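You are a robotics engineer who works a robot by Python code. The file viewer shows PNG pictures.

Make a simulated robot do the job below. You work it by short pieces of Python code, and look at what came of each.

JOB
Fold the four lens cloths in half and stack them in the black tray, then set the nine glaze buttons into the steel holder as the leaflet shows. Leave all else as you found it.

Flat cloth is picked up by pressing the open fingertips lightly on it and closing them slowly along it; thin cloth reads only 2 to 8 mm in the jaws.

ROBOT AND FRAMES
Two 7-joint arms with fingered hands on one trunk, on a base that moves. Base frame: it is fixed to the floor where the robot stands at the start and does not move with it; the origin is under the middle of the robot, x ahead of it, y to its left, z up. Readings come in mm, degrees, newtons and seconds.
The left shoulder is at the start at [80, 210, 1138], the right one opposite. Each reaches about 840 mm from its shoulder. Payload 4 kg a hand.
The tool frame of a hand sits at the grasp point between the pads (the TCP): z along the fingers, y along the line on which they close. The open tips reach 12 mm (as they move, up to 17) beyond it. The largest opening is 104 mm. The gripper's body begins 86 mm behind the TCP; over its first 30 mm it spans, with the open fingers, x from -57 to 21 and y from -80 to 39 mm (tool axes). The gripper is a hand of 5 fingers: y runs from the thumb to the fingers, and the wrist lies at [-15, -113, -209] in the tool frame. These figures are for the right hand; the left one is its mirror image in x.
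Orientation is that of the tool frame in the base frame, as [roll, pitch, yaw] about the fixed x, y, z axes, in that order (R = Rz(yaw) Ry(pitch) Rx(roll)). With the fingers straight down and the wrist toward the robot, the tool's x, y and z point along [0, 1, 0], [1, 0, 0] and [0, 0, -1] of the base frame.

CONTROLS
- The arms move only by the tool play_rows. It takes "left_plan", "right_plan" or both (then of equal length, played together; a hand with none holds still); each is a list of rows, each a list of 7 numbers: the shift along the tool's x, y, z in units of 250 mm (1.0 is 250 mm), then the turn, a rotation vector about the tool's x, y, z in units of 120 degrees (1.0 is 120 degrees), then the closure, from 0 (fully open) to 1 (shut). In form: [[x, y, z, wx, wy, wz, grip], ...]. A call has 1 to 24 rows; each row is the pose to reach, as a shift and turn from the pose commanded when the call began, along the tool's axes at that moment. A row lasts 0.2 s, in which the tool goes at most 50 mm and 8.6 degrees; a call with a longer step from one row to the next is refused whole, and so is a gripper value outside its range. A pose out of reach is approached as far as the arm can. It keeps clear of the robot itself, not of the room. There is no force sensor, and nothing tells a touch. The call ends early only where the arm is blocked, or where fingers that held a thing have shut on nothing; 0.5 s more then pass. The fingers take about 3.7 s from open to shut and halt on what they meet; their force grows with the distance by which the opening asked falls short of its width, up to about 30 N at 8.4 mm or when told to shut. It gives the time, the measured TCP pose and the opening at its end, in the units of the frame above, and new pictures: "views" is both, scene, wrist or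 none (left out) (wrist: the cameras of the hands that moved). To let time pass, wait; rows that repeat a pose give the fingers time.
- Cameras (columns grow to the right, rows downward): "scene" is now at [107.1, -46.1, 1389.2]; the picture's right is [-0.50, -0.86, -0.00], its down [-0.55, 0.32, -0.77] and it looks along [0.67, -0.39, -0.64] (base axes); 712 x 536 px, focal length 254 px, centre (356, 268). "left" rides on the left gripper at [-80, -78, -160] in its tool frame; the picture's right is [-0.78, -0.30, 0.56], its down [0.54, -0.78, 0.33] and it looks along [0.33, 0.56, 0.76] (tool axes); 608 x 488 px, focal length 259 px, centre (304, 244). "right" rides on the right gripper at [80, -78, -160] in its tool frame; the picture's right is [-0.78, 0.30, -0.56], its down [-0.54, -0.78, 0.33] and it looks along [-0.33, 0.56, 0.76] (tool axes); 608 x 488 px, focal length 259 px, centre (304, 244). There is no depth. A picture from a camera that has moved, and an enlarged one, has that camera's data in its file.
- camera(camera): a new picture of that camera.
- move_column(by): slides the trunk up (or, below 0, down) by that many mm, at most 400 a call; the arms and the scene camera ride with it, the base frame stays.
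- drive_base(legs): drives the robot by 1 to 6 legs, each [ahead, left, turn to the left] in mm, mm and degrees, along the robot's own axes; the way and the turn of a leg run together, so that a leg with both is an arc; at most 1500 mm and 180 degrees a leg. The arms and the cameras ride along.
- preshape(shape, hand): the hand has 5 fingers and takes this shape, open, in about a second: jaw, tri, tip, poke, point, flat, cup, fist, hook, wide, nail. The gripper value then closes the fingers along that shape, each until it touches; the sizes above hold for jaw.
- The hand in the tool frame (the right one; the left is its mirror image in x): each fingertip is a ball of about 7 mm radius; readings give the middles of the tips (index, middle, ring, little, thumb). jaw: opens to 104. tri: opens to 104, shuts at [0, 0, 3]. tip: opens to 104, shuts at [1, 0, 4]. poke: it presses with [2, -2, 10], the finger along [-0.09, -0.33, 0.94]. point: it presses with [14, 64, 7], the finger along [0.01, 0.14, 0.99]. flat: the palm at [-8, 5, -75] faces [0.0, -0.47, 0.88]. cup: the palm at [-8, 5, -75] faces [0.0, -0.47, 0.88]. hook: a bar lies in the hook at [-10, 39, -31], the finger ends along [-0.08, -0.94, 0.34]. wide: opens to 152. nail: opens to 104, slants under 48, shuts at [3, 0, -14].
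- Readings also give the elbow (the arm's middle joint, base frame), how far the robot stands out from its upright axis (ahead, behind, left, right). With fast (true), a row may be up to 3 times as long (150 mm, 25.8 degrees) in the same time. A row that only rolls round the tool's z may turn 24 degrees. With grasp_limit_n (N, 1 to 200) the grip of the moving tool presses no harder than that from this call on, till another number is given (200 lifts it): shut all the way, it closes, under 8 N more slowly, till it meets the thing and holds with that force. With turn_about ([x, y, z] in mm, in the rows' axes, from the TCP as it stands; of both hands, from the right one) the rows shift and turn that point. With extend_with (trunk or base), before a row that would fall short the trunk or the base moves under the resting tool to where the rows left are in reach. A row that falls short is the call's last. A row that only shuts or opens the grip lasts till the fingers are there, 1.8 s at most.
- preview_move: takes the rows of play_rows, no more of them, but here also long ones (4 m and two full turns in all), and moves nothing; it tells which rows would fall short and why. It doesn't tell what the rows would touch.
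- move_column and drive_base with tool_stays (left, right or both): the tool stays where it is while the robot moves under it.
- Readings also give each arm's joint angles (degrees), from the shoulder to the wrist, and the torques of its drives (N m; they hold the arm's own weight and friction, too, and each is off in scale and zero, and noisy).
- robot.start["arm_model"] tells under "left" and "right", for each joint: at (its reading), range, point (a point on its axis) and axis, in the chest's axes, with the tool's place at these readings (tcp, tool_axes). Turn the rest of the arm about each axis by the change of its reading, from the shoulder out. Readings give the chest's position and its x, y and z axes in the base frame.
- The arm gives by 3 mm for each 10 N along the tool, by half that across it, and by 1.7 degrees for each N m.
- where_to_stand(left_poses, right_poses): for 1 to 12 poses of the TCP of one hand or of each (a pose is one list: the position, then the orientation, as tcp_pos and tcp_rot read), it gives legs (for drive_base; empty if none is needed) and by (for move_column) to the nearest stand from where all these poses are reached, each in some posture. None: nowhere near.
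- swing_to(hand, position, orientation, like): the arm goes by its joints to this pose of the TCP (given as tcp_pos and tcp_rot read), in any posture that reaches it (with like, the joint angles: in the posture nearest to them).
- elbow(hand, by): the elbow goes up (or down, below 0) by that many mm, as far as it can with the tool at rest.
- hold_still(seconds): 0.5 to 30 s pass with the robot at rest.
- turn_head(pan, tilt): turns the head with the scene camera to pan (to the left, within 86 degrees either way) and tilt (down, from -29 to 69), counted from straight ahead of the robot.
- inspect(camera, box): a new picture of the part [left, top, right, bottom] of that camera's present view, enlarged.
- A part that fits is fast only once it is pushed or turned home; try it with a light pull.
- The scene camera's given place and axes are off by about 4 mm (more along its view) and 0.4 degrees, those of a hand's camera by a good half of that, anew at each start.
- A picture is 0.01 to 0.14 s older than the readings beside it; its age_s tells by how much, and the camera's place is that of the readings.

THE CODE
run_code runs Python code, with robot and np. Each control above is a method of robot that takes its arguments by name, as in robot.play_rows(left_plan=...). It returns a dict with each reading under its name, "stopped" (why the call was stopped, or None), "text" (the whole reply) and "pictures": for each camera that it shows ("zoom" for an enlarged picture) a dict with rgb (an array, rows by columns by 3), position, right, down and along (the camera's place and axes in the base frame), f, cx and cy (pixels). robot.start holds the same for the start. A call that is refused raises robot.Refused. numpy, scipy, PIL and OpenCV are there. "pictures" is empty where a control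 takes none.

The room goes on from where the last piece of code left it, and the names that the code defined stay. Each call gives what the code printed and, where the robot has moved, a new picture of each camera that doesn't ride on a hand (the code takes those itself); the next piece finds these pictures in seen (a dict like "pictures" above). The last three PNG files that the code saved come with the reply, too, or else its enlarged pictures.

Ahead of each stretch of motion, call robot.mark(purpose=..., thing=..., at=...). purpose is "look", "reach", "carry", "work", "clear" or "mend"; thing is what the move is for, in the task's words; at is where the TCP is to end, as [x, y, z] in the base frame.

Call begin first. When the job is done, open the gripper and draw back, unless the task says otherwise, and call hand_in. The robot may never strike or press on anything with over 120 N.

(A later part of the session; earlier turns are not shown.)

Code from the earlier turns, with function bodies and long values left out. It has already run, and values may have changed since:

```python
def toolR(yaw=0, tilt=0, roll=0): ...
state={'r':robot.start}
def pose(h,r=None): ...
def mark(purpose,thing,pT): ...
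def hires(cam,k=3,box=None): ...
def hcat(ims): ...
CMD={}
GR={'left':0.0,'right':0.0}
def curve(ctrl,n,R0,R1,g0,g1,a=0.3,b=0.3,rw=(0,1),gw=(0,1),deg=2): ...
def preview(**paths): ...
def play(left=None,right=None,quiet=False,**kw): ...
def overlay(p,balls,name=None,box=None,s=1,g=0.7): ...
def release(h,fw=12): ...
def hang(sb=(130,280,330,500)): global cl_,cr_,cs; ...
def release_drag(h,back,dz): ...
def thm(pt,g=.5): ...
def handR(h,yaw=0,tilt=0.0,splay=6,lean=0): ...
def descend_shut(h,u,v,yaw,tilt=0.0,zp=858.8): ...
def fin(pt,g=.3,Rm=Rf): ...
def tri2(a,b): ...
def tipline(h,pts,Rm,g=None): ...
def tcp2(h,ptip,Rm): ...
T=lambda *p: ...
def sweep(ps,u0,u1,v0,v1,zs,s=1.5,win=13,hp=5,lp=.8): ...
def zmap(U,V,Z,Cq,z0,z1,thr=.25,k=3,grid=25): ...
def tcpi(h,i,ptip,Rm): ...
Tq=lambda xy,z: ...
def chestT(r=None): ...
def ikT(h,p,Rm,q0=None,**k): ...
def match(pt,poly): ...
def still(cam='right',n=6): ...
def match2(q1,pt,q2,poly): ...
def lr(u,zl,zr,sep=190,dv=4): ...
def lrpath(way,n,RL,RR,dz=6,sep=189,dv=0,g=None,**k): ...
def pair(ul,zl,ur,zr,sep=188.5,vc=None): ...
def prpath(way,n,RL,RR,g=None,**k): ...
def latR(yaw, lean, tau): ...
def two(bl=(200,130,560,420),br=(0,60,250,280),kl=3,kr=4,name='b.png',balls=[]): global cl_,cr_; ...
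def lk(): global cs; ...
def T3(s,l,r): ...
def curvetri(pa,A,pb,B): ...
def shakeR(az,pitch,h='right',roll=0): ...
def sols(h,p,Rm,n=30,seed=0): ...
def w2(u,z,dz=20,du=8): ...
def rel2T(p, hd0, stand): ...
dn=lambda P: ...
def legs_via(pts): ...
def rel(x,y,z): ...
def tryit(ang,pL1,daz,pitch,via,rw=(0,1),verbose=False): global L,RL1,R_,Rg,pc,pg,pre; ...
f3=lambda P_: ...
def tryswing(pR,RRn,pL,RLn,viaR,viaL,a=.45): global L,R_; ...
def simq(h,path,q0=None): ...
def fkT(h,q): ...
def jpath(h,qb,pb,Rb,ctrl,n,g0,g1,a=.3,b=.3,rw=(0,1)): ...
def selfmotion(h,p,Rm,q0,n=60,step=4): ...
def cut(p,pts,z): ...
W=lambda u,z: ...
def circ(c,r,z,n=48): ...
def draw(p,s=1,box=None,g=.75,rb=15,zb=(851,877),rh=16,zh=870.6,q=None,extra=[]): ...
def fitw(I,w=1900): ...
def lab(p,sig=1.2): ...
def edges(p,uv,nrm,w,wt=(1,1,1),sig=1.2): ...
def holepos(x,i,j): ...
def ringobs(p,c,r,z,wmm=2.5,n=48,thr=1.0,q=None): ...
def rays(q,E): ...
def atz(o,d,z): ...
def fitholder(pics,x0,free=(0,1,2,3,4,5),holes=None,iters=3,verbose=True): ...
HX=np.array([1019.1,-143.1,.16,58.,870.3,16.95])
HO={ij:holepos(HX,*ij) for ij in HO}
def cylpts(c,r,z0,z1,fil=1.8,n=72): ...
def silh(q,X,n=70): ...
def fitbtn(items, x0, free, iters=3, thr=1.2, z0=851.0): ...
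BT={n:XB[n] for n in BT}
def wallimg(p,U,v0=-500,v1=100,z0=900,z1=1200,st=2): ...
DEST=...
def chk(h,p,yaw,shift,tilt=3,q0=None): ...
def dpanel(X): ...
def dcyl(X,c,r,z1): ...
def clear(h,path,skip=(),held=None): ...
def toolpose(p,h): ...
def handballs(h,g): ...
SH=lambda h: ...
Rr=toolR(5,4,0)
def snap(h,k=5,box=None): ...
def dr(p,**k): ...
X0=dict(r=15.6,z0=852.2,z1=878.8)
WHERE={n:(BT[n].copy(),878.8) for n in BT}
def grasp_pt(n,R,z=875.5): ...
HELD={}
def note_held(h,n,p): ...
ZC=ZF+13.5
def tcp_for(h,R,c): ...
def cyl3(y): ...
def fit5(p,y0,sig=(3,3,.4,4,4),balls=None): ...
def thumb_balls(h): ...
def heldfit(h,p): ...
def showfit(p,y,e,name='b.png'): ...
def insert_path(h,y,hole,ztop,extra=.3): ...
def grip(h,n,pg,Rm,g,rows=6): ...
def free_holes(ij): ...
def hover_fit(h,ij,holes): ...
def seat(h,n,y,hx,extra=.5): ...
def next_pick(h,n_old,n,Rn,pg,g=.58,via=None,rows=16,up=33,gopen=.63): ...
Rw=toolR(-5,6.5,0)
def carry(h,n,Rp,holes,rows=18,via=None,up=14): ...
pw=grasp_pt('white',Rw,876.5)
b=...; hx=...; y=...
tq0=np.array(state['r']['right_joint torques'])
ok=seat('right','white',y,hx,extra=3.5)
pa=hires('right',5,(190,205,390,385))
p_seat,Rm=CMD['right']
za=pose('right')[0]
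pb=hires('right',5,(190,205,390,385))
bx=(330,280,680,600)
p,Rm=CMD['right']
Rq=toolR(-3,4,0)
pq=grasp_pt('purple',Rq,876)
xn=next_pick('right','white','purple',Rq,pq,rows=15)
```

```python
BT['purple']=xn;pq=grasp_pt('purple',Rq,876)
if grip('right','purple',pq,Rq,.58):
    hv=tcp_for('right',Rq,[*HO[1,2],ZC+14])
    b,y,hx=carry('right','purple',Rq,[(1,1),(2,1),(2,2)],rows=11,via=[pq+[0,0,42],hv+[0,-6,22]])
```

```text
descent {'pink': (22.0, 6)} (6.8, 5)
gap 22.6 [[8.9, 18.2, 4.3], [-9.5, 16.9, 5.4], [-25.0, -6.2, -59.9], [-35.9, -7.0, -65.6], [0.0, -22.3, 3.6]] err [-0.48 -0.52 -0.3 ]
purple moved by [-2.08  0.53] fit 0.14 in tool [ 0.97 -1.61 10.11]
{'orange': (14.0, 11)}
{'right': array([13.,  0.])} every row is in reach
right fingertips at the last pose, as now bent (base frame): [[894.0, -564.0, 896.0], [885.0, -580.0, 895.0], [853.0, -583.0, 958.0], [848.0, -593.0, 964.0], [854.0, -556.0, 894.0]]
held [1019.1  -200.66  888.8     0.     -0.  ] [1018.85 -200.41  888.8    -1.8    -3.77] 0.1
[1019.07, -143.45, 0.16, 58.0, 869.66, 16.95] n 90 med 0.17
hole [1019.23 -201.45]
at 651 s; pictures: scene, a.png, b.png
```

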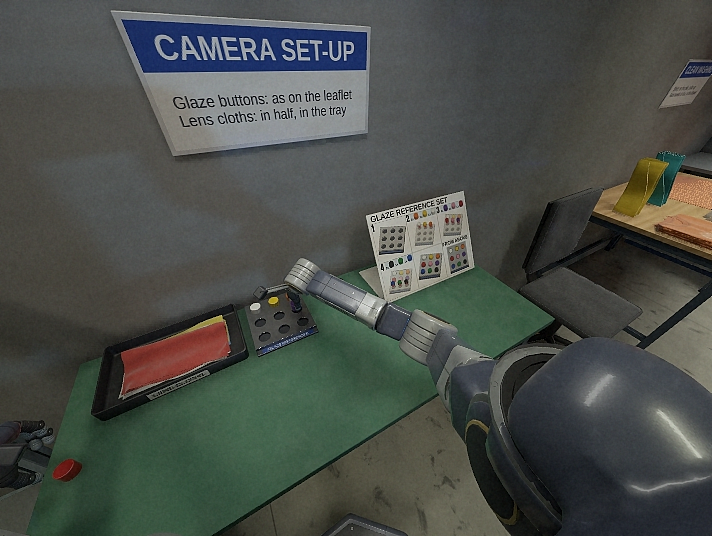

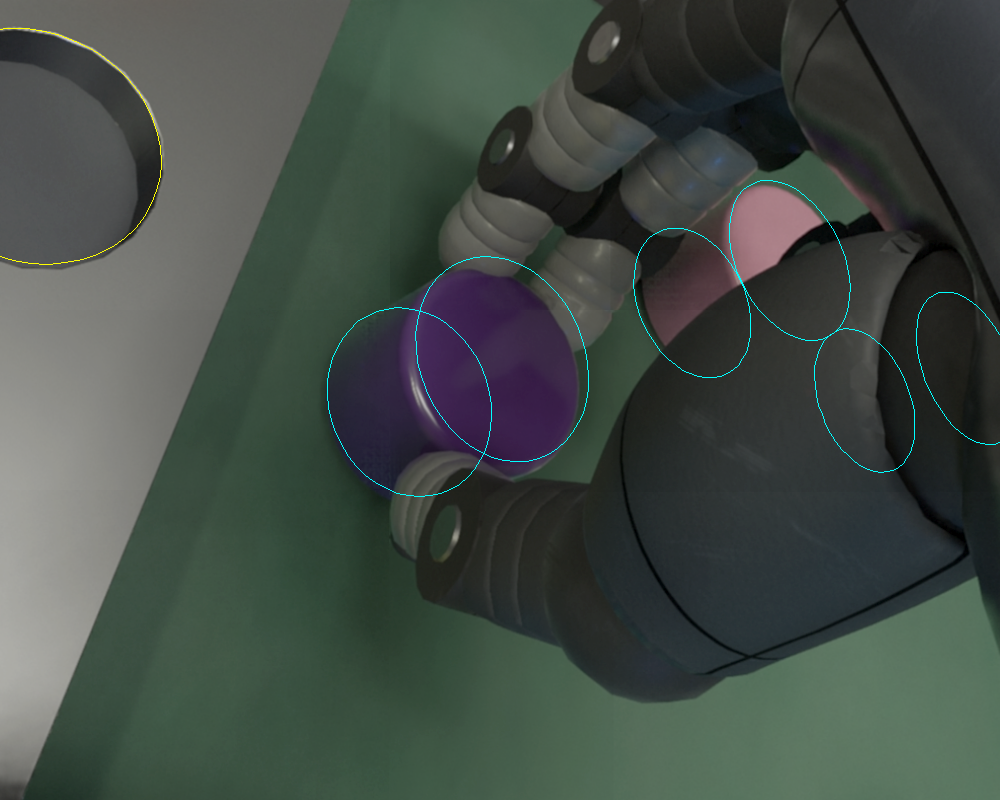

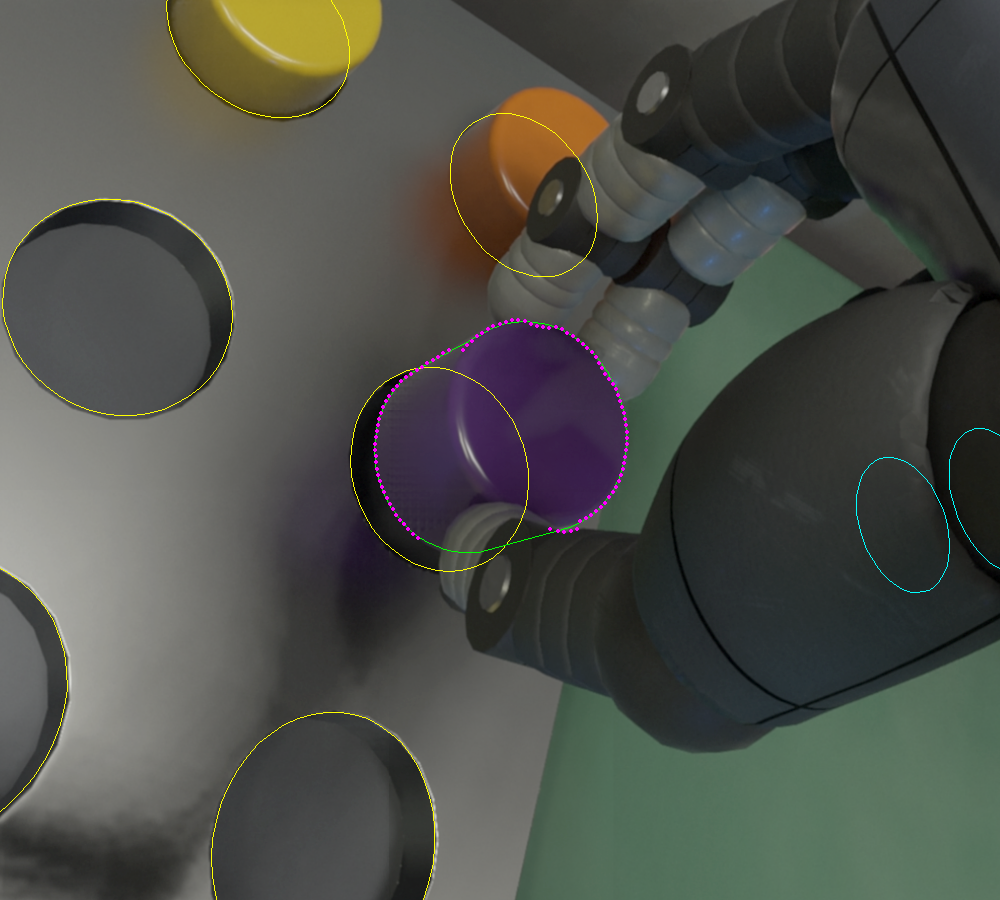

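```python
Rk=toolR(-3,4.5,0);pk=grasp_pt('pink',Rk,876)
if seat('right','purple',y,hx,extra=.7): xn=next_pick('right','purple','pink',Rk,pk,rows=13,g=.59,gopen=.64)
```

```text
correction [ -0.23  -0.74 -15.54]
err [ 0.08 -0.21  0.04] shift in grip [ 0.05 -0.16  0.2   0.51 -0.22] bottom below holder top 9.261532119328194 gap 22.9
{'wall': (12.3, 14), 'pink': (20.9, 14), 'orange': (4.6, 1), 'purple': (2.6, 2)}
{'right': array([17.1,  0.1])} every row is in reach
right fingertips at the last pose, as now bent (base frame): [[891.0, -698.0, 906.0], [883.0, -712.0, 906.0], [852.0, -717.0, 974.0], [845.0, -727.0, 979.0], [851.0, -689.0, 904.0]]
pink [1067.57 -327.4 ] [-0.18 -0.75] 0.13
at 657 s; pictures: scene, c.png, b.png, a.png
```

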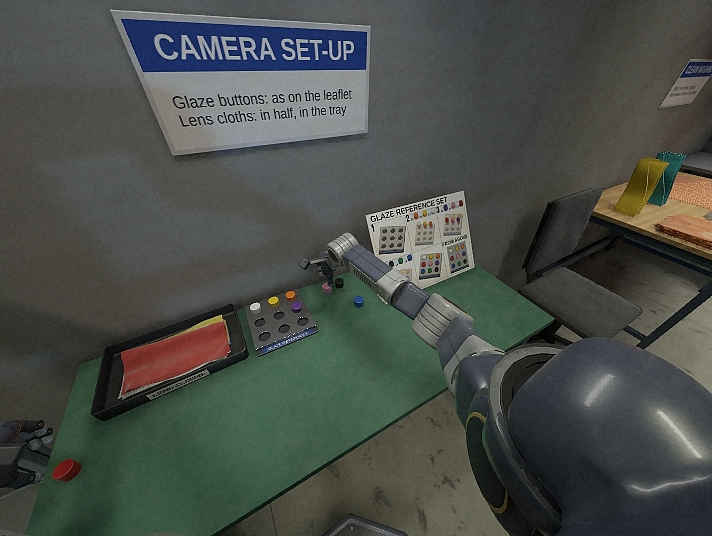

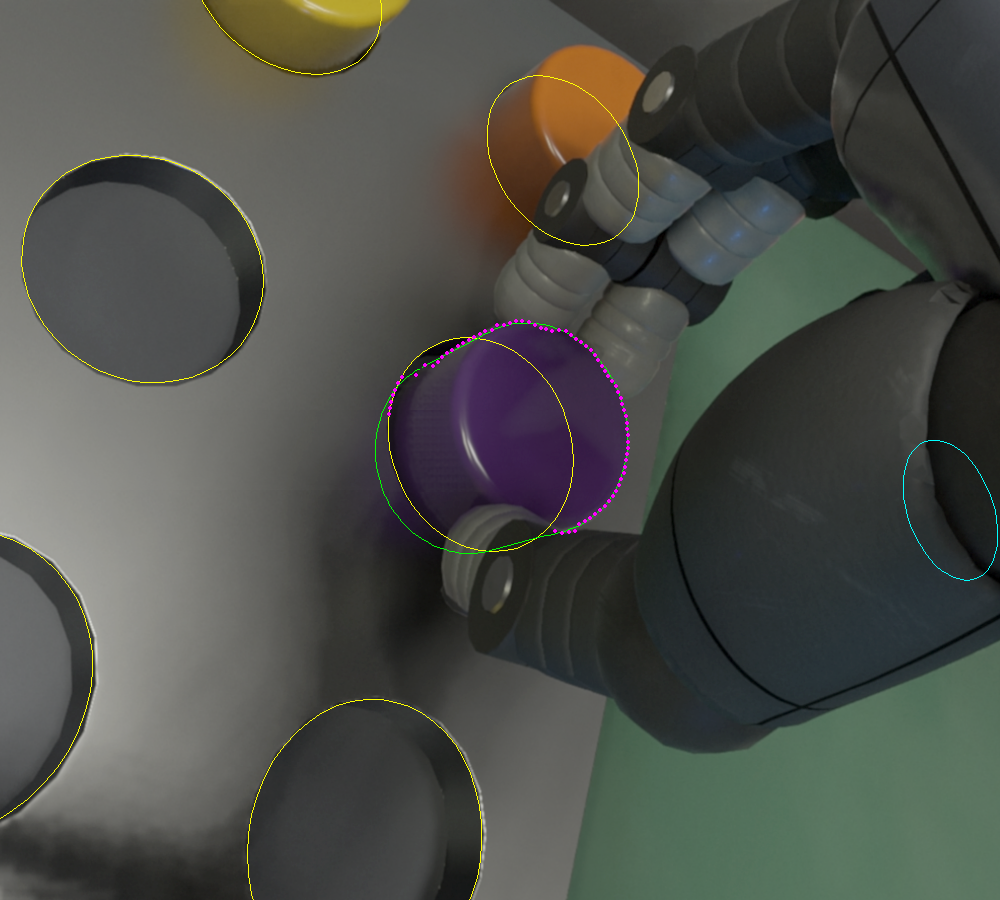

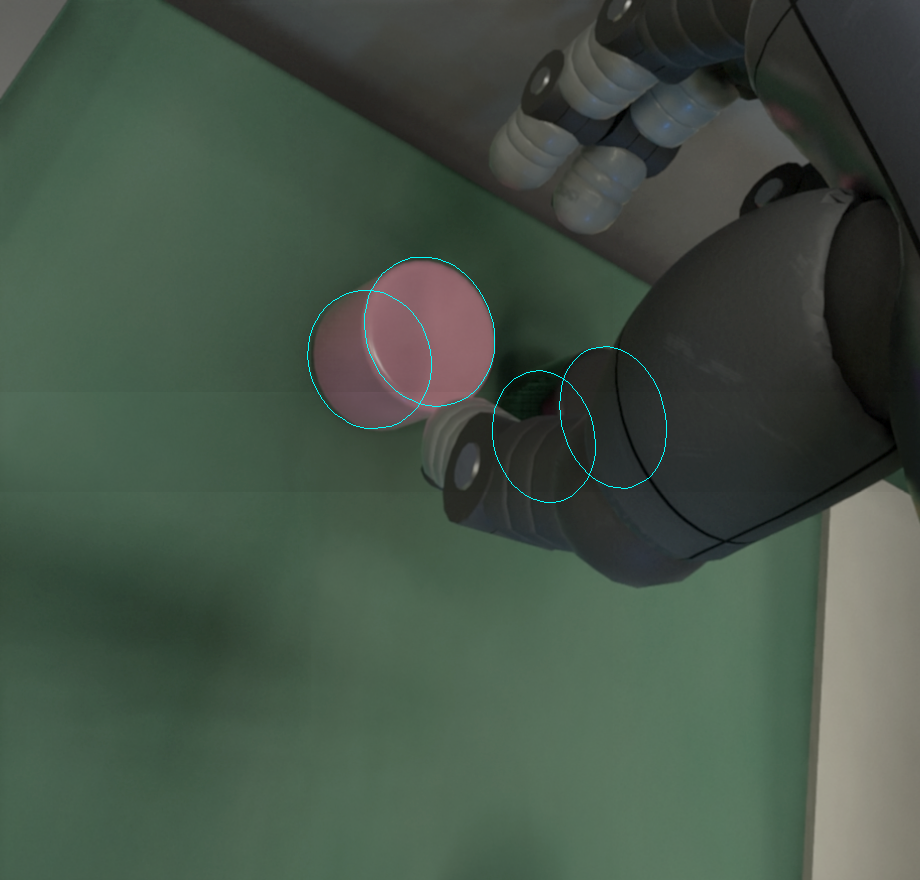

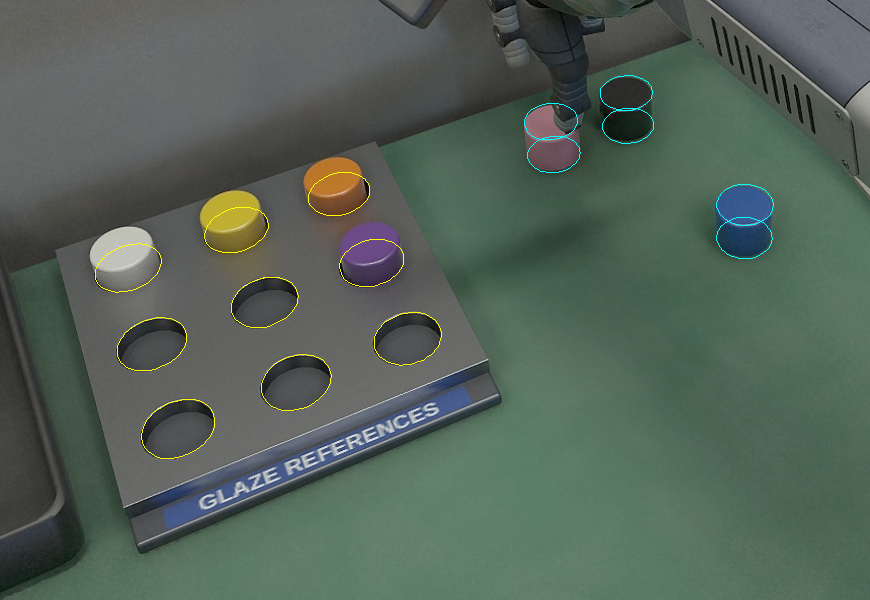

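```python
BT['pink']=xn;pk=grasp_pt('pink',Rk,876)
a=snap('left',4,(208,215,438,435));x,m,k=fitbtn([(a,'red')],{**BT,**X0},['red']);print('red',x['red'],x['red']-BT['red'],m)
def grip2(jobs,rows=7):
    plan={}
    for h,(n,pg,Rm,g) in jobs.items():
        p=CMD[h][0];path=curve([p,pg+[0,0,.6*(p[2]-pg[2])],pg],rows,CMD[h][1],Rm,GR[h],g,.3,.5);print(h,'descent',clear(h,path,skip=(n,)),clear(h,path).get(n));plan[h]=path+[(pg,Rm,1)]
    first=list(jobs.values())[0];mark('reach',' and '.join(j[0] for j in jobs.values())+' glaze button',first[1]);r=play(**plan,grasp_limit_n=12,quiet=True);ok=not r['stopped'];ims=[]
    for h,(n,pg,Rm,g) in jobs.items():
        gap=r[h+'_finger_gap'];print(h,'gap',gap,r[h+'_fingertips'],'err',pose(h)[0]-pg);p=snap(h);note_held(h,n,p);ims.append(dr(p,s=.9));ok&=21<gap<33
    hcat(ims).save('a.png')
    if ok:
        for j in jobs.values(): WHERE.pop(j[0]);BT.pop(j[0])
    return ok
if m<.25 and np.linalg.norm(x['red']-BT['red'])<2:
    BT['red']=x['red'];pr_=grasp_pt('red',Rr,876)
    if grip2({'right':('pink',pk,Rk,.59),'left':('red',pr_,Rr,.58)},rows=8):
        Rp=toolR(0,4.5,0);hov=tcp_for('right',Rp,[*HO[1,1],ZC+14]);d=(hov-pk)*[1,1,0]
        R_=curve([pk,pk+[0,0,38],pk+d*.25+[0,0,64],hov-d*.2+[0,0,46],hov+[0,0,22],hov],18,Rk,Rp,1,1,.3,.45,rw=(.2,.85))
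        L=curve([pr_,pr_+[0,0,50],(850,250,950),(880,170,950)],18,Rr,toolR(-12,4,0),1,1,.3,.45,rw=(.2,.9))
        print(clear('right',R_,held=HELD['right']['c']));r=preview(left=L,right=R_)
        if 'every row' in r['text']:
            mark('carry','pink glaze button',hov-[0,0,14]);play(left=L,right=R_,quiet=True);b,y,hx=hover_fit('right',(1,1),[(1,0),(2,0),(2,1)])
```

```text
red [829.94 327.21] [-0.12 -0.04] 0.1
right descent {'wall': (12.3, 1), 'black': (23.3, 8)} (6.1, 8)
left descent {} (6.8, 8)
right gap 25.3 [[8.9, 20.3, 3.7], [-8.8, 19.9, 4.1], [-24.8, -7.3, -60.5], [-35.9, -6.9, -65.9], [0.3, -19.7, 2.6]] err [ 0.09 -0.92 -0.3 ]
pink moved by [ 0.27 -0.25] fit 0.16 in tool [ 0.72  0.15 10.24]
left gap 24.9 [[-9.8, 19.0, 4.5], [9.2, 19.2, 4.1], [25.2, -7.0, -59.7], [36.7, -8.0, -65.2], [-0.7, -19.9, 3.3]] err [ 0.07  0.38 -0.2 ]
red moved by [-0.33  0.02] fit 0.15 in tool [-0.34 -0.37 10.3 ]
{'wall': (16.5, 1), 'black': (18.7, 1), 'yellow': (16.3, 18), 'purple': (23.6, 14)}
{'left': array([15.1,  1.6]), 'right': array([18.3,  0.3])} every row is in reach
left fingertips at the last pose, as now bent (base frame): [[892.0, -186.0, 947.0], [902.0, -171.0, 947.0], [886.0, -140.0, 1009.0], [891.0, -131.0, 1015.0], [865.0, -156.0, 946.0]]
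right fingertips at the last pose, as now bent (base frame): [[915.0, -509.0, 896.0], [908.0, -526.0, 896.0], [873.0, -529.0, 959.0], [868.0, -539.0, 964.0], [875.0, -503.0, 894.0]]
held [1018.91 -142.77  888.5     0.1    -0.  ] [1018.43 -142.28  888.56   -0.39   -2.08] 0.11
[1019.03, -143.27, 0.16, 58.0, 869.77, 16.95] n 95 med 0.19
hole [1019.03 -143.27]
at 665 s; pictures: scene, a.png, b.png
```

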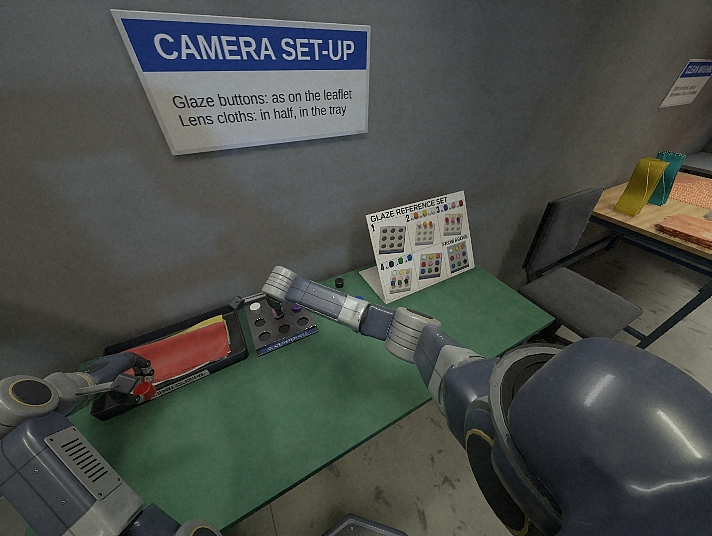

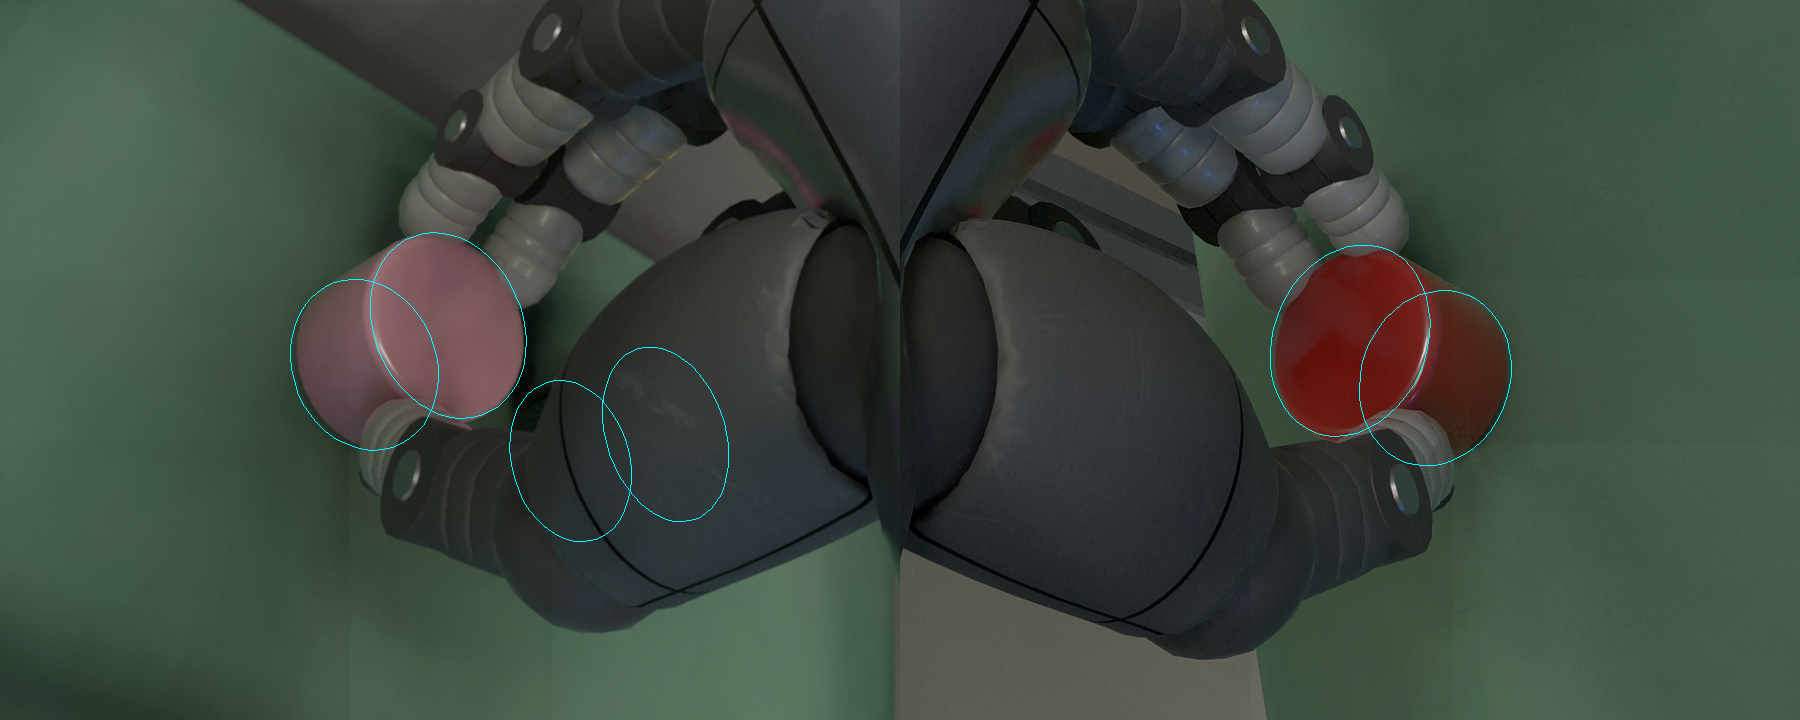

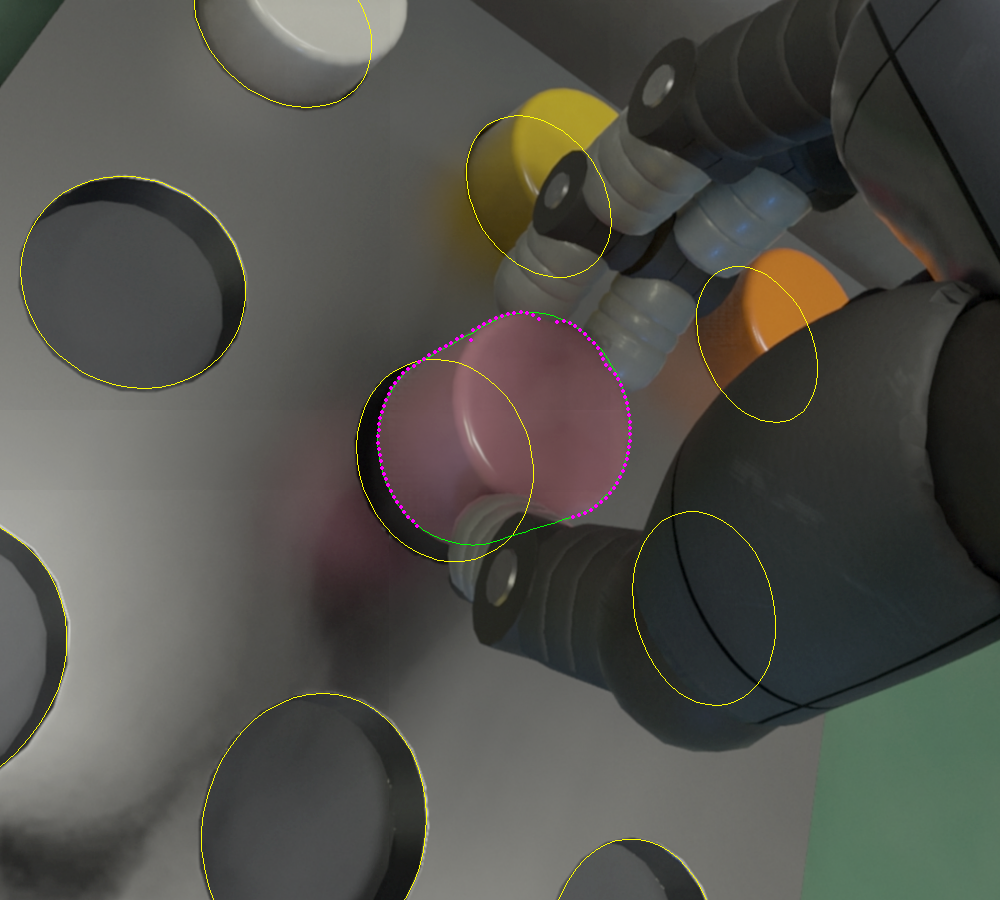

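```python
def handgap(L,R_):
    out=[]
    for (p,A,g),(q,B,g2) in zip(L,R_):
        a,b=handballs('left',min(g,.72)),handballs('right',min(g2,.72));X=p+a[:,:3]@A.T;Y=q+b[:,:3]@B.T
        out.append(round(float((np.linalg.norm(X[:,None]-Y[None],axis=2)-a[:,3:4]-b[None,:,3]).min())))
    return out
def traygap(h,path,held):
    m=1e9
    for p,A,g in path:
        B=handballs(h,min(g,.72));X=p+B[:,:3]@A.T;r=B[:,3]
        if held is not None: c=p+A@held;X=np.vstack([X,circ(c,13,c[2]-11,12)]);r=np.r_[r,np.full(12,2.6)]
        Q=np.clip(X,[912,-36,851],[1118,305,897]);m=min(m,(np.linalg.norm(X-Q,axis=1)-r).min())
    return round(float(m),1)
if seat('right','pink',y,hx,extra=.7):
    p0,R0=CMD['right'];Rb=toolR(-15,4.5,0);pb_=grasp_pt('black',Rb,876);hv=pb_+[0,0,33];d=(hv-p0)*[1,1,0]
    R_=curve([p0,p0+[0,0,30],p0+d*.25+[0,0,50],hv-d*.2+[0,0,24],hv],16,R0,Rb,.64,.59,.3,.45,rw=(.2,.85),gw=(.3,.8));R_+=[R_[-1]]*4
    l0,L0=CMD['left'];Rl=toolR(-15,4,0);hl=tcp_for('left',Rl,[*HO[1,0],ZC+14])
    L=curve([l0,(950,40,955),hl+[-6,14,52],hl+[0,0,22],hl],20,L0,Rl,1,1,.4,.45)
    print(clear('right',R_),clear('left',L,held=HELD['left']['c']),handgap(L,R_),traygap('left',L,HELD['left']['c']));r=preview(left=L,right=R_)
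    print(simq('left',L)[-1][2][3],simq('right',R_)[-1][2][3])
```

```text
correction [  0.27  -0.92 -15.19]
err [ 0.2  -0.31 -0.3 ] shift in grip [ -1.82   1.55   4.54 -10.04 -17.13] bottom below holder top 4.966008008213635 gap 24.8
at 666 s; pictures: scene, c.png
```

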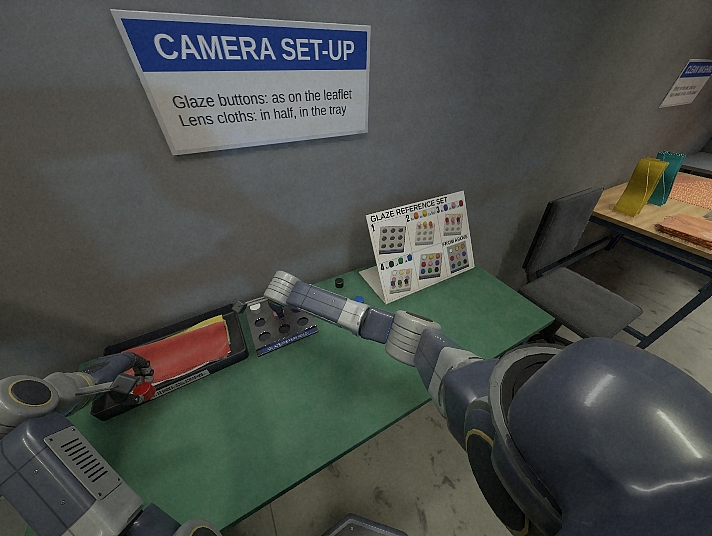

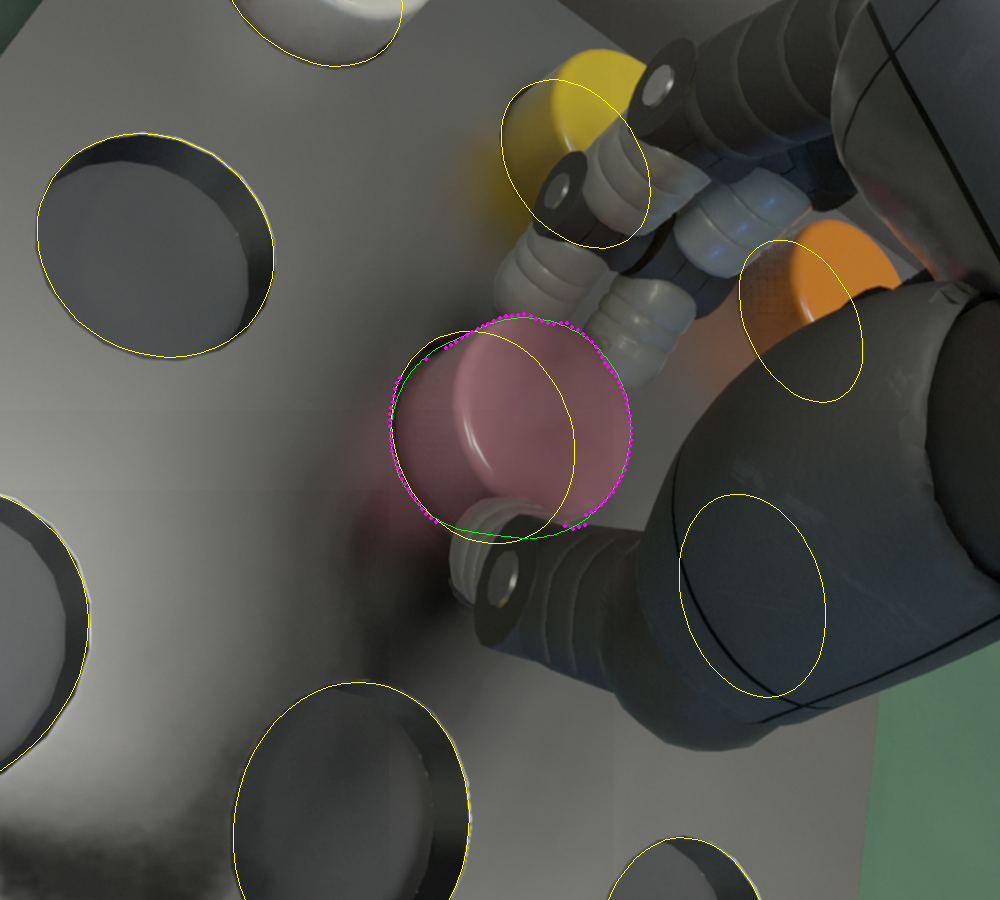

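```python
def seat(h,n,y,hx,extra=.7):
    ij=DEST[n];path=insert_path(h,y,holepos(hx,*ij),hx[4],extra);pos0,Rm0=pose(h)
    mark('carry',n+' glaze button',path[-1][0]);r=play(**{h:path},quiet=True)
    p=hires(h,5,(190,205,390,385) if h=='right' else (218,205,418,385));pos,Rm=pose(h)
    dy=np.r_[pos-pos0,0,0];hid=[(x,7) for x in circ((y+dy)[:2],14,(y+dy)[2]-11,24)]
    y1,m,e=fit5(p,y+dy,sig=(3,3,.4,.7,.7),balls=thumb_balls(h)+hid);showfit(p,y1,e,'c.png')
    print('err',pos-CMD[h][0],'shift in grip',y1-y-dy,'bottom below holder top',hx[4]-(y1[2]-13.3),'gap',r[h+'_finger_gap'])
    ok=(not r['stopped']) and (pos-CMD[h][0])[2]<1.5 and np.linalg.norm((y1-y-dy)[:3])<2.2
    if ok: WHERE[n]=(HO[ij],887.5)
    return ok
WHERE['pink']=(HO[1,1],887.5)
p0,R0=CMD['right'];Rb=toolR(-15,4.5,0);pb_=grasp_pt('black',Rb,876);hv=pb_+[0,0,33];d=(hv-p0)*[1,1,0]
R_=curve([p0,p0+[0,0,30],p0+d*.25+[0,0,50],hv-d*.2+[0,0,24],hv],16,R0,Rb,.64,.59,.3,.45,rw=(.2,.85),gw=(.3,.8));R_+=[R_[-1]]*4
l0,L0=CMD['left'];Rl=toolR(-15,4,0);hl=tcp_for('left',Rl,[*HO[1,0],ZC+14])
L=curve([l0,(950,40,955),hl+[-6,14,52],hl+[0,0,22],hl],20,L0,Rl,1,1,.4,.45)
print(clear('right',R_),clear('left',L,held=HELD['left']['c']),handgap(L,R_),traygap('left',L,HELD['left']['c']));r=preview(left=L,right=R_)
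print(simq('left',L)[-1][2][3],simq('right',R_)[-1][2][3])
```

```text
{'wall': (13.8, 16), 'black': (20.9, 20), 'yellow': (8.8, 1), 'pink': (3.6, 1)} {'white': (13.6, 20)} [183, 178, 177, 177, 177, 177, 175, 173, 171, 169, 166, 162, 155, 147, 137, 127, 122, 120, 120, 120] 28.8
{'left': array([22.3,  0.2]), 'right': array([21.8,  1.7])} every row is in reach
left fingertips at the last pose, as now bent (base frame): [[926.0, -473.0, 896.0], [936.0, -460.0, 896.0], [924.0, -430.0, 965.0], [929.0, -419.0, 968.0], [900.0, -443.0, 895.0]]
right fingertips at the last pose, as now bent (base frame): [[875.0, -749.0, 906.0], [863.0, -763.0, 906.0], [832.0, -759.0, 973.0], [824.0, -768.0, 978.0], [838.0, -734.0, 904.0]]
[ 608.18   23.35 1054.3 ] [ 644.69 -412.15 1091.79]
at 666 s; pictures: scene
```

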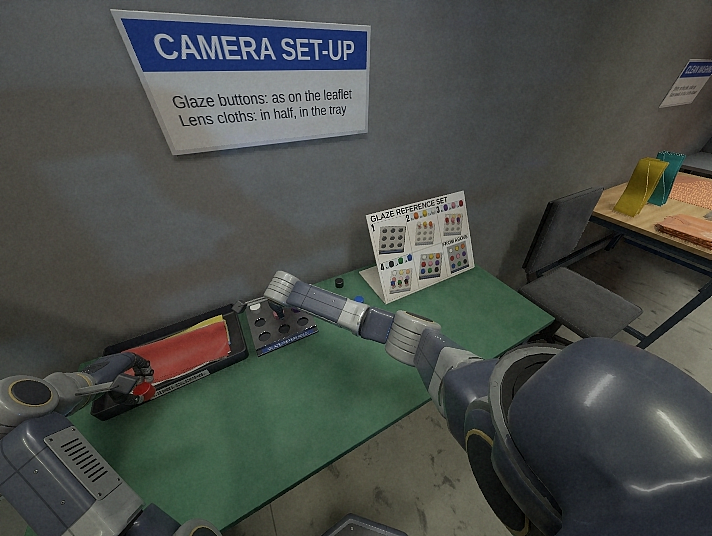

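```python
mark('clear','pink glaze button',p0+[0,0,30]);play(right=[(p0,R0,.64)],quiet=True)
mark('carry','red glaze button',hl-[0,0,14]);play(left=L,right=R_,quiet=True)
b,y,hx=hover_fit('left',(1,0),[(2,0),(2,1)])
p=snap('right',4,(170,215,400,435));dr(p).save('a.png');x,m,k=fitbtn([(p,'black')],{**BT,**X0},['black']);xn=x['black'];print(xn,xn-BT['black'],m)
```

```text
held [1019.39  -84.97  889.2    -0.01   -0.41] [1018.52  -84.69  889.16    0.14   -3.91] 0.09
[1017.13, -144.11, 0.16, 58.0, 872.3, 16.95] n 34 med 0.06
hole [1016.97  -86.11]
[1069.57 -376.58] [ 0.05 -0.16] 0.09
at 672 s; pictures: scene, b.png, a.png
```

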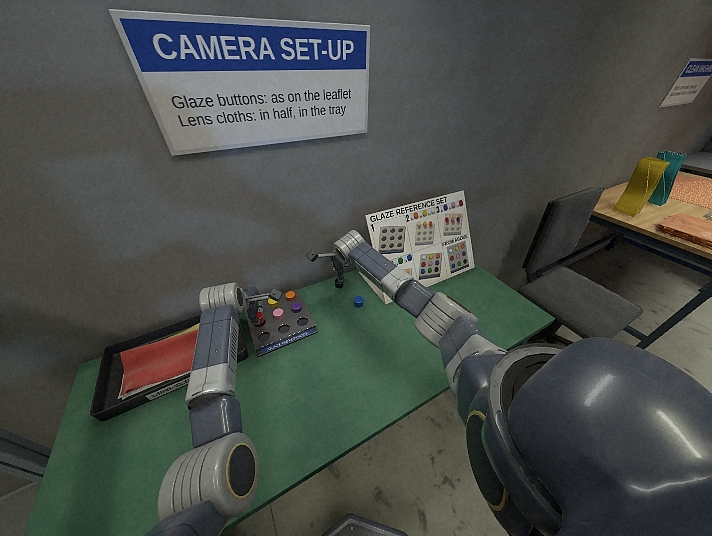

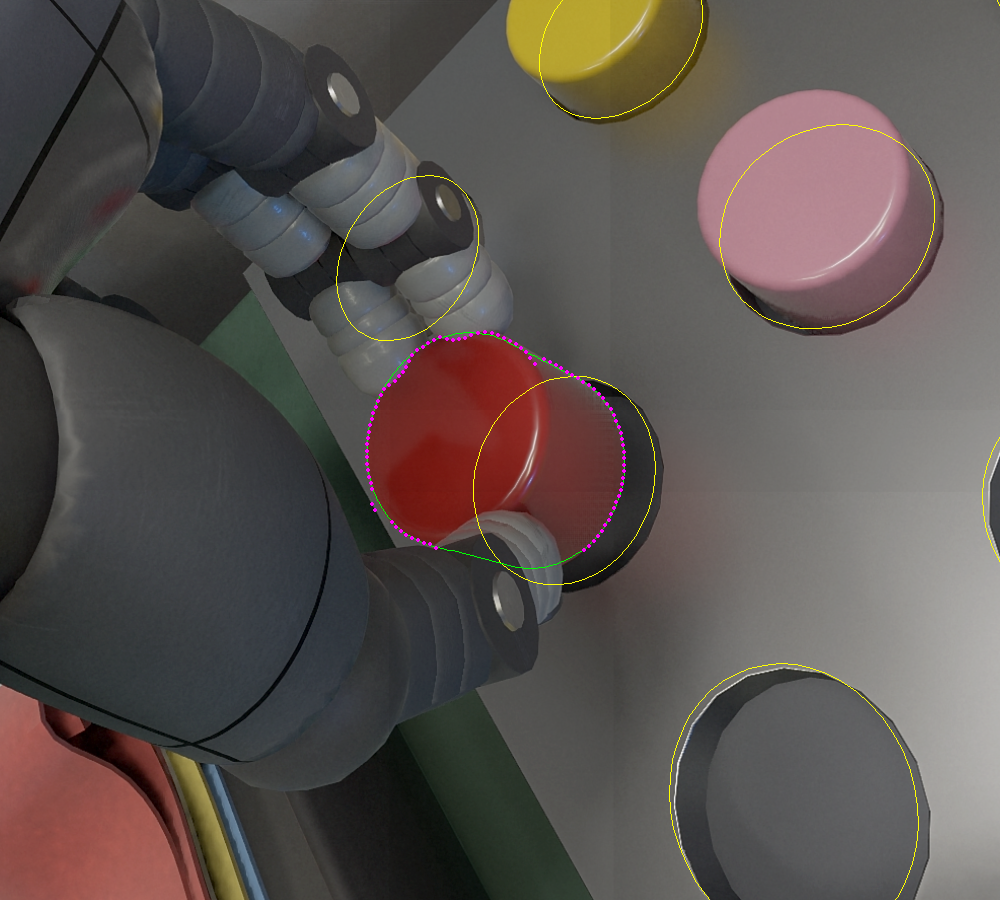

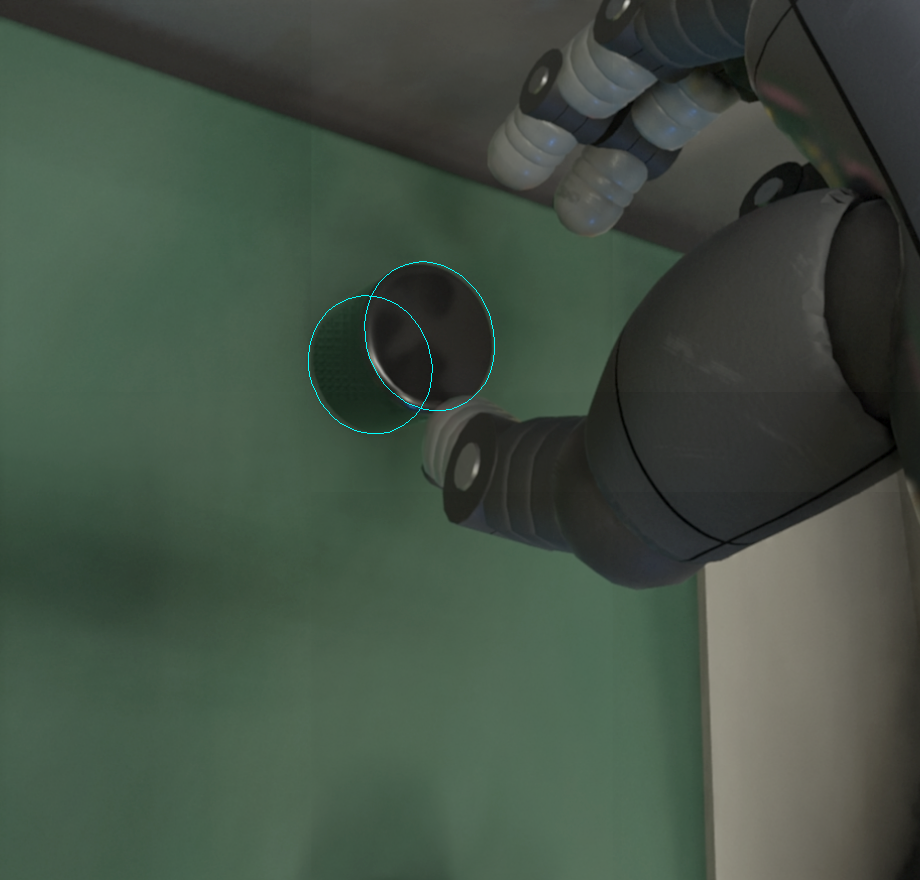

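```python
pw_=hires('left',4,(300,200,560,470));hx=fitholder([pw_],HX,free=(0,1,4),holes=[[(2,0),(2,1),(2,2)]]);print(holepos(hx,1,0))
hx2=fitholder([pw_],HX,free=(0,1,2,4),holes=[[(2,0),(2,1),(2,2)]]);print(holepos(hx2,1,0))
ex=[(circ(holepos(hx,*ij),16.95,hx[4]),(255,0,0)) for ij in HO];draw(pw_,rh=.1,extra=ex).save('a.png')
```

```text
[1017.72, -143.27, 0.16, 58.0, 870.18, 16.95] n 137 med 0.21
[1017.56  -85.27]
[1017.75, -143.17, 0.25, 58.0, 870.14, 16.95] n 137 med 0.21
[1017.49  -85.17]
at 672 s; pictures: a.png
```

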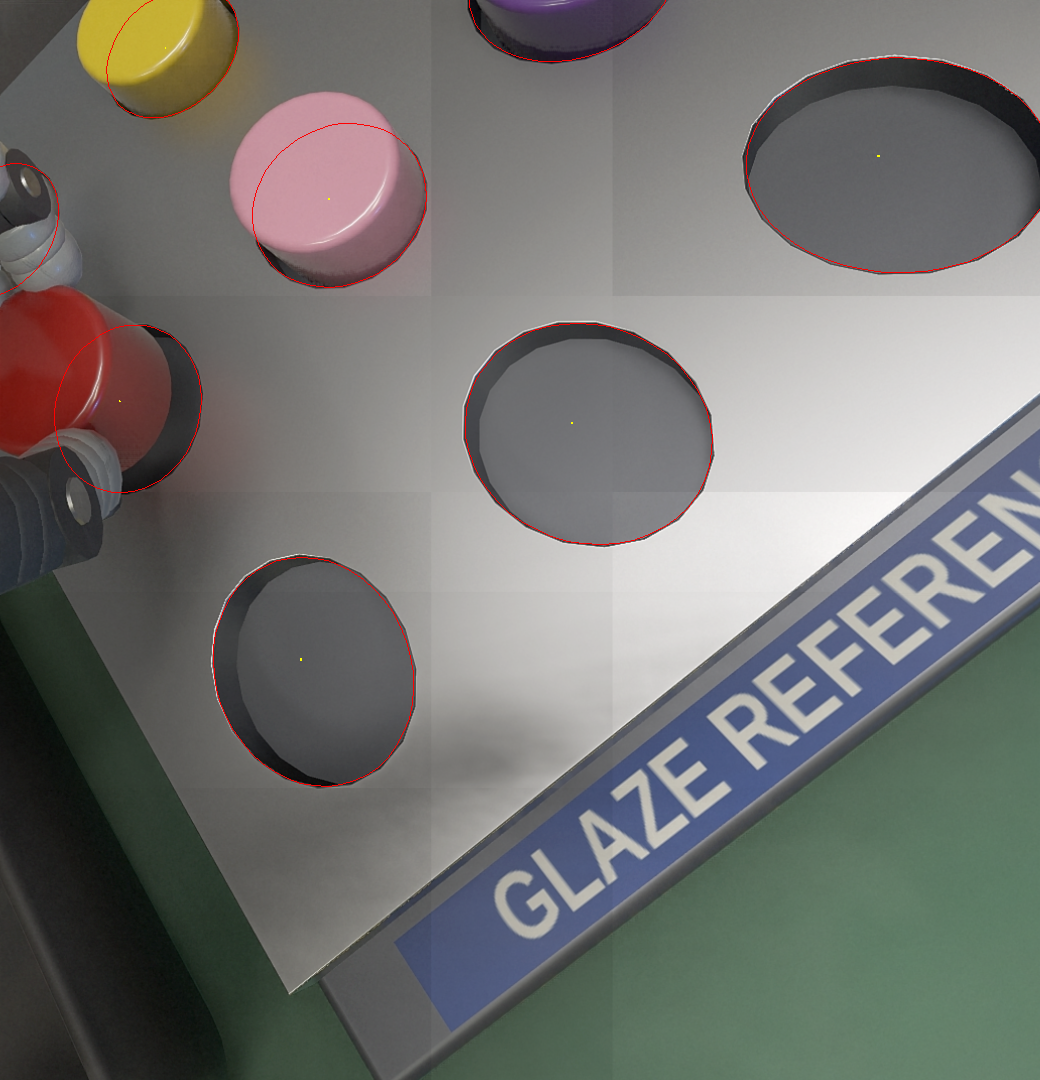

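```python
BT['black']=xn;pb_=grasp_pt('black',Rb,876)
if seat('left','red',y,hx):
    l0,L0=CMD['left'];mark('clear','red glaze button',l0+[0,0,30]);play(left=[(l0,L0,.64)],quiet=True)
    if grip('right','black',pb_,Rb,.59):
        Rg_=toolR(20,4,0);pg_=grasp_pt('green',Rg_,876);hv=pg_+[0,0,40]
        L=curve([l0,l0+[0,0,36],l0+[-70,60,72],hv+[60,-70,36],hv],22,L0,Rg_,.64,.56,.3,.4,rw=(.2,.9),gw=(.3,.8))
        Rp=toolR(0,4.5,0);hov=tcp_for('right',Rp,[*HO[2,2],ZC+14]);d=(hov-pb_)*[1,1,0]
        R_=curve([pb_,pb_+[0,0,36],pb_+d*.25+[-10,0,58],hov-d*.2+[-10,0,40],hov+[0,0,20],hov],22,Rb,Rp,1,1,.5,.4,rw=(.2,.85))
        print(clear('right',R_,held=HELD['right']['c']),clear('left',L),handgap(L,R_),traygap('left',L,None));r=preview(left=L,right=R_)
        q=simq('left',L)[-1];print(np.round(q[0]),q[2][3],q[2][5])
```

```text
correction [ -1.59  -0.6  -15.39]
err [ 0.01  0.02 -0.01] shift in grip [-0.31 -0.69  0.08  0.14  0.15] bottom below holder top 9.829886736197182 gap 24.6
descent {'wall': (13.8, 6)} (6.5, 6)
gap 26.6 [[9.4, 18.8, 4.0], [-7.6, 19.0, 2.7], [-24.8, -6.9, -59.9], [-35.7, -8.5, -65.9], [-0.2, -20.0, 2.3]] err [ 0.24 -0.12 -0.9 ]
black moved by [-0.07  0.11] fit 0.16 in tool [ 0.12 -0.36  9.6 ]
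{'wall': (17.7, 1), 'purple': (15.7, 22)} {'white': (8.6, 1), 'red': (2.9, 1)} [121, 127, 140, 160, 182, 202, 218, 232, 245, 258, 270, 282, 294, 307, 319, 330, 341, 352, 364, 376, 386, 392] 28.5
{'left': array([34.1,  2.7]), 'right': array([16.4,  1.2])} every row is in reach
left fingertips at the last pose, as now bent (base frame): [[761.0, 52.0, 914.0], [763.0, 70.0, 914.0], [726.0, 87.0, 971.0], [724.0, 99.0, 977.0], [710.0, 62.0, 911.0]]
right fingertips at the last pose, as now bent (base frame): [[840.0, -541.0, 896.0], [833.0, -557.0, 897.0], [798.0, -561.0, 957.0], [793.0, -571.0, 963.0], [800.0, -535.0, 895.0]]
[-15.  -9.  58. 126.  23. -82. -18.] [345.08 141.42 946.25] [ 535.59  299.59 1116.83]
at 678 s; pictures: scene, c.png, a.png
```

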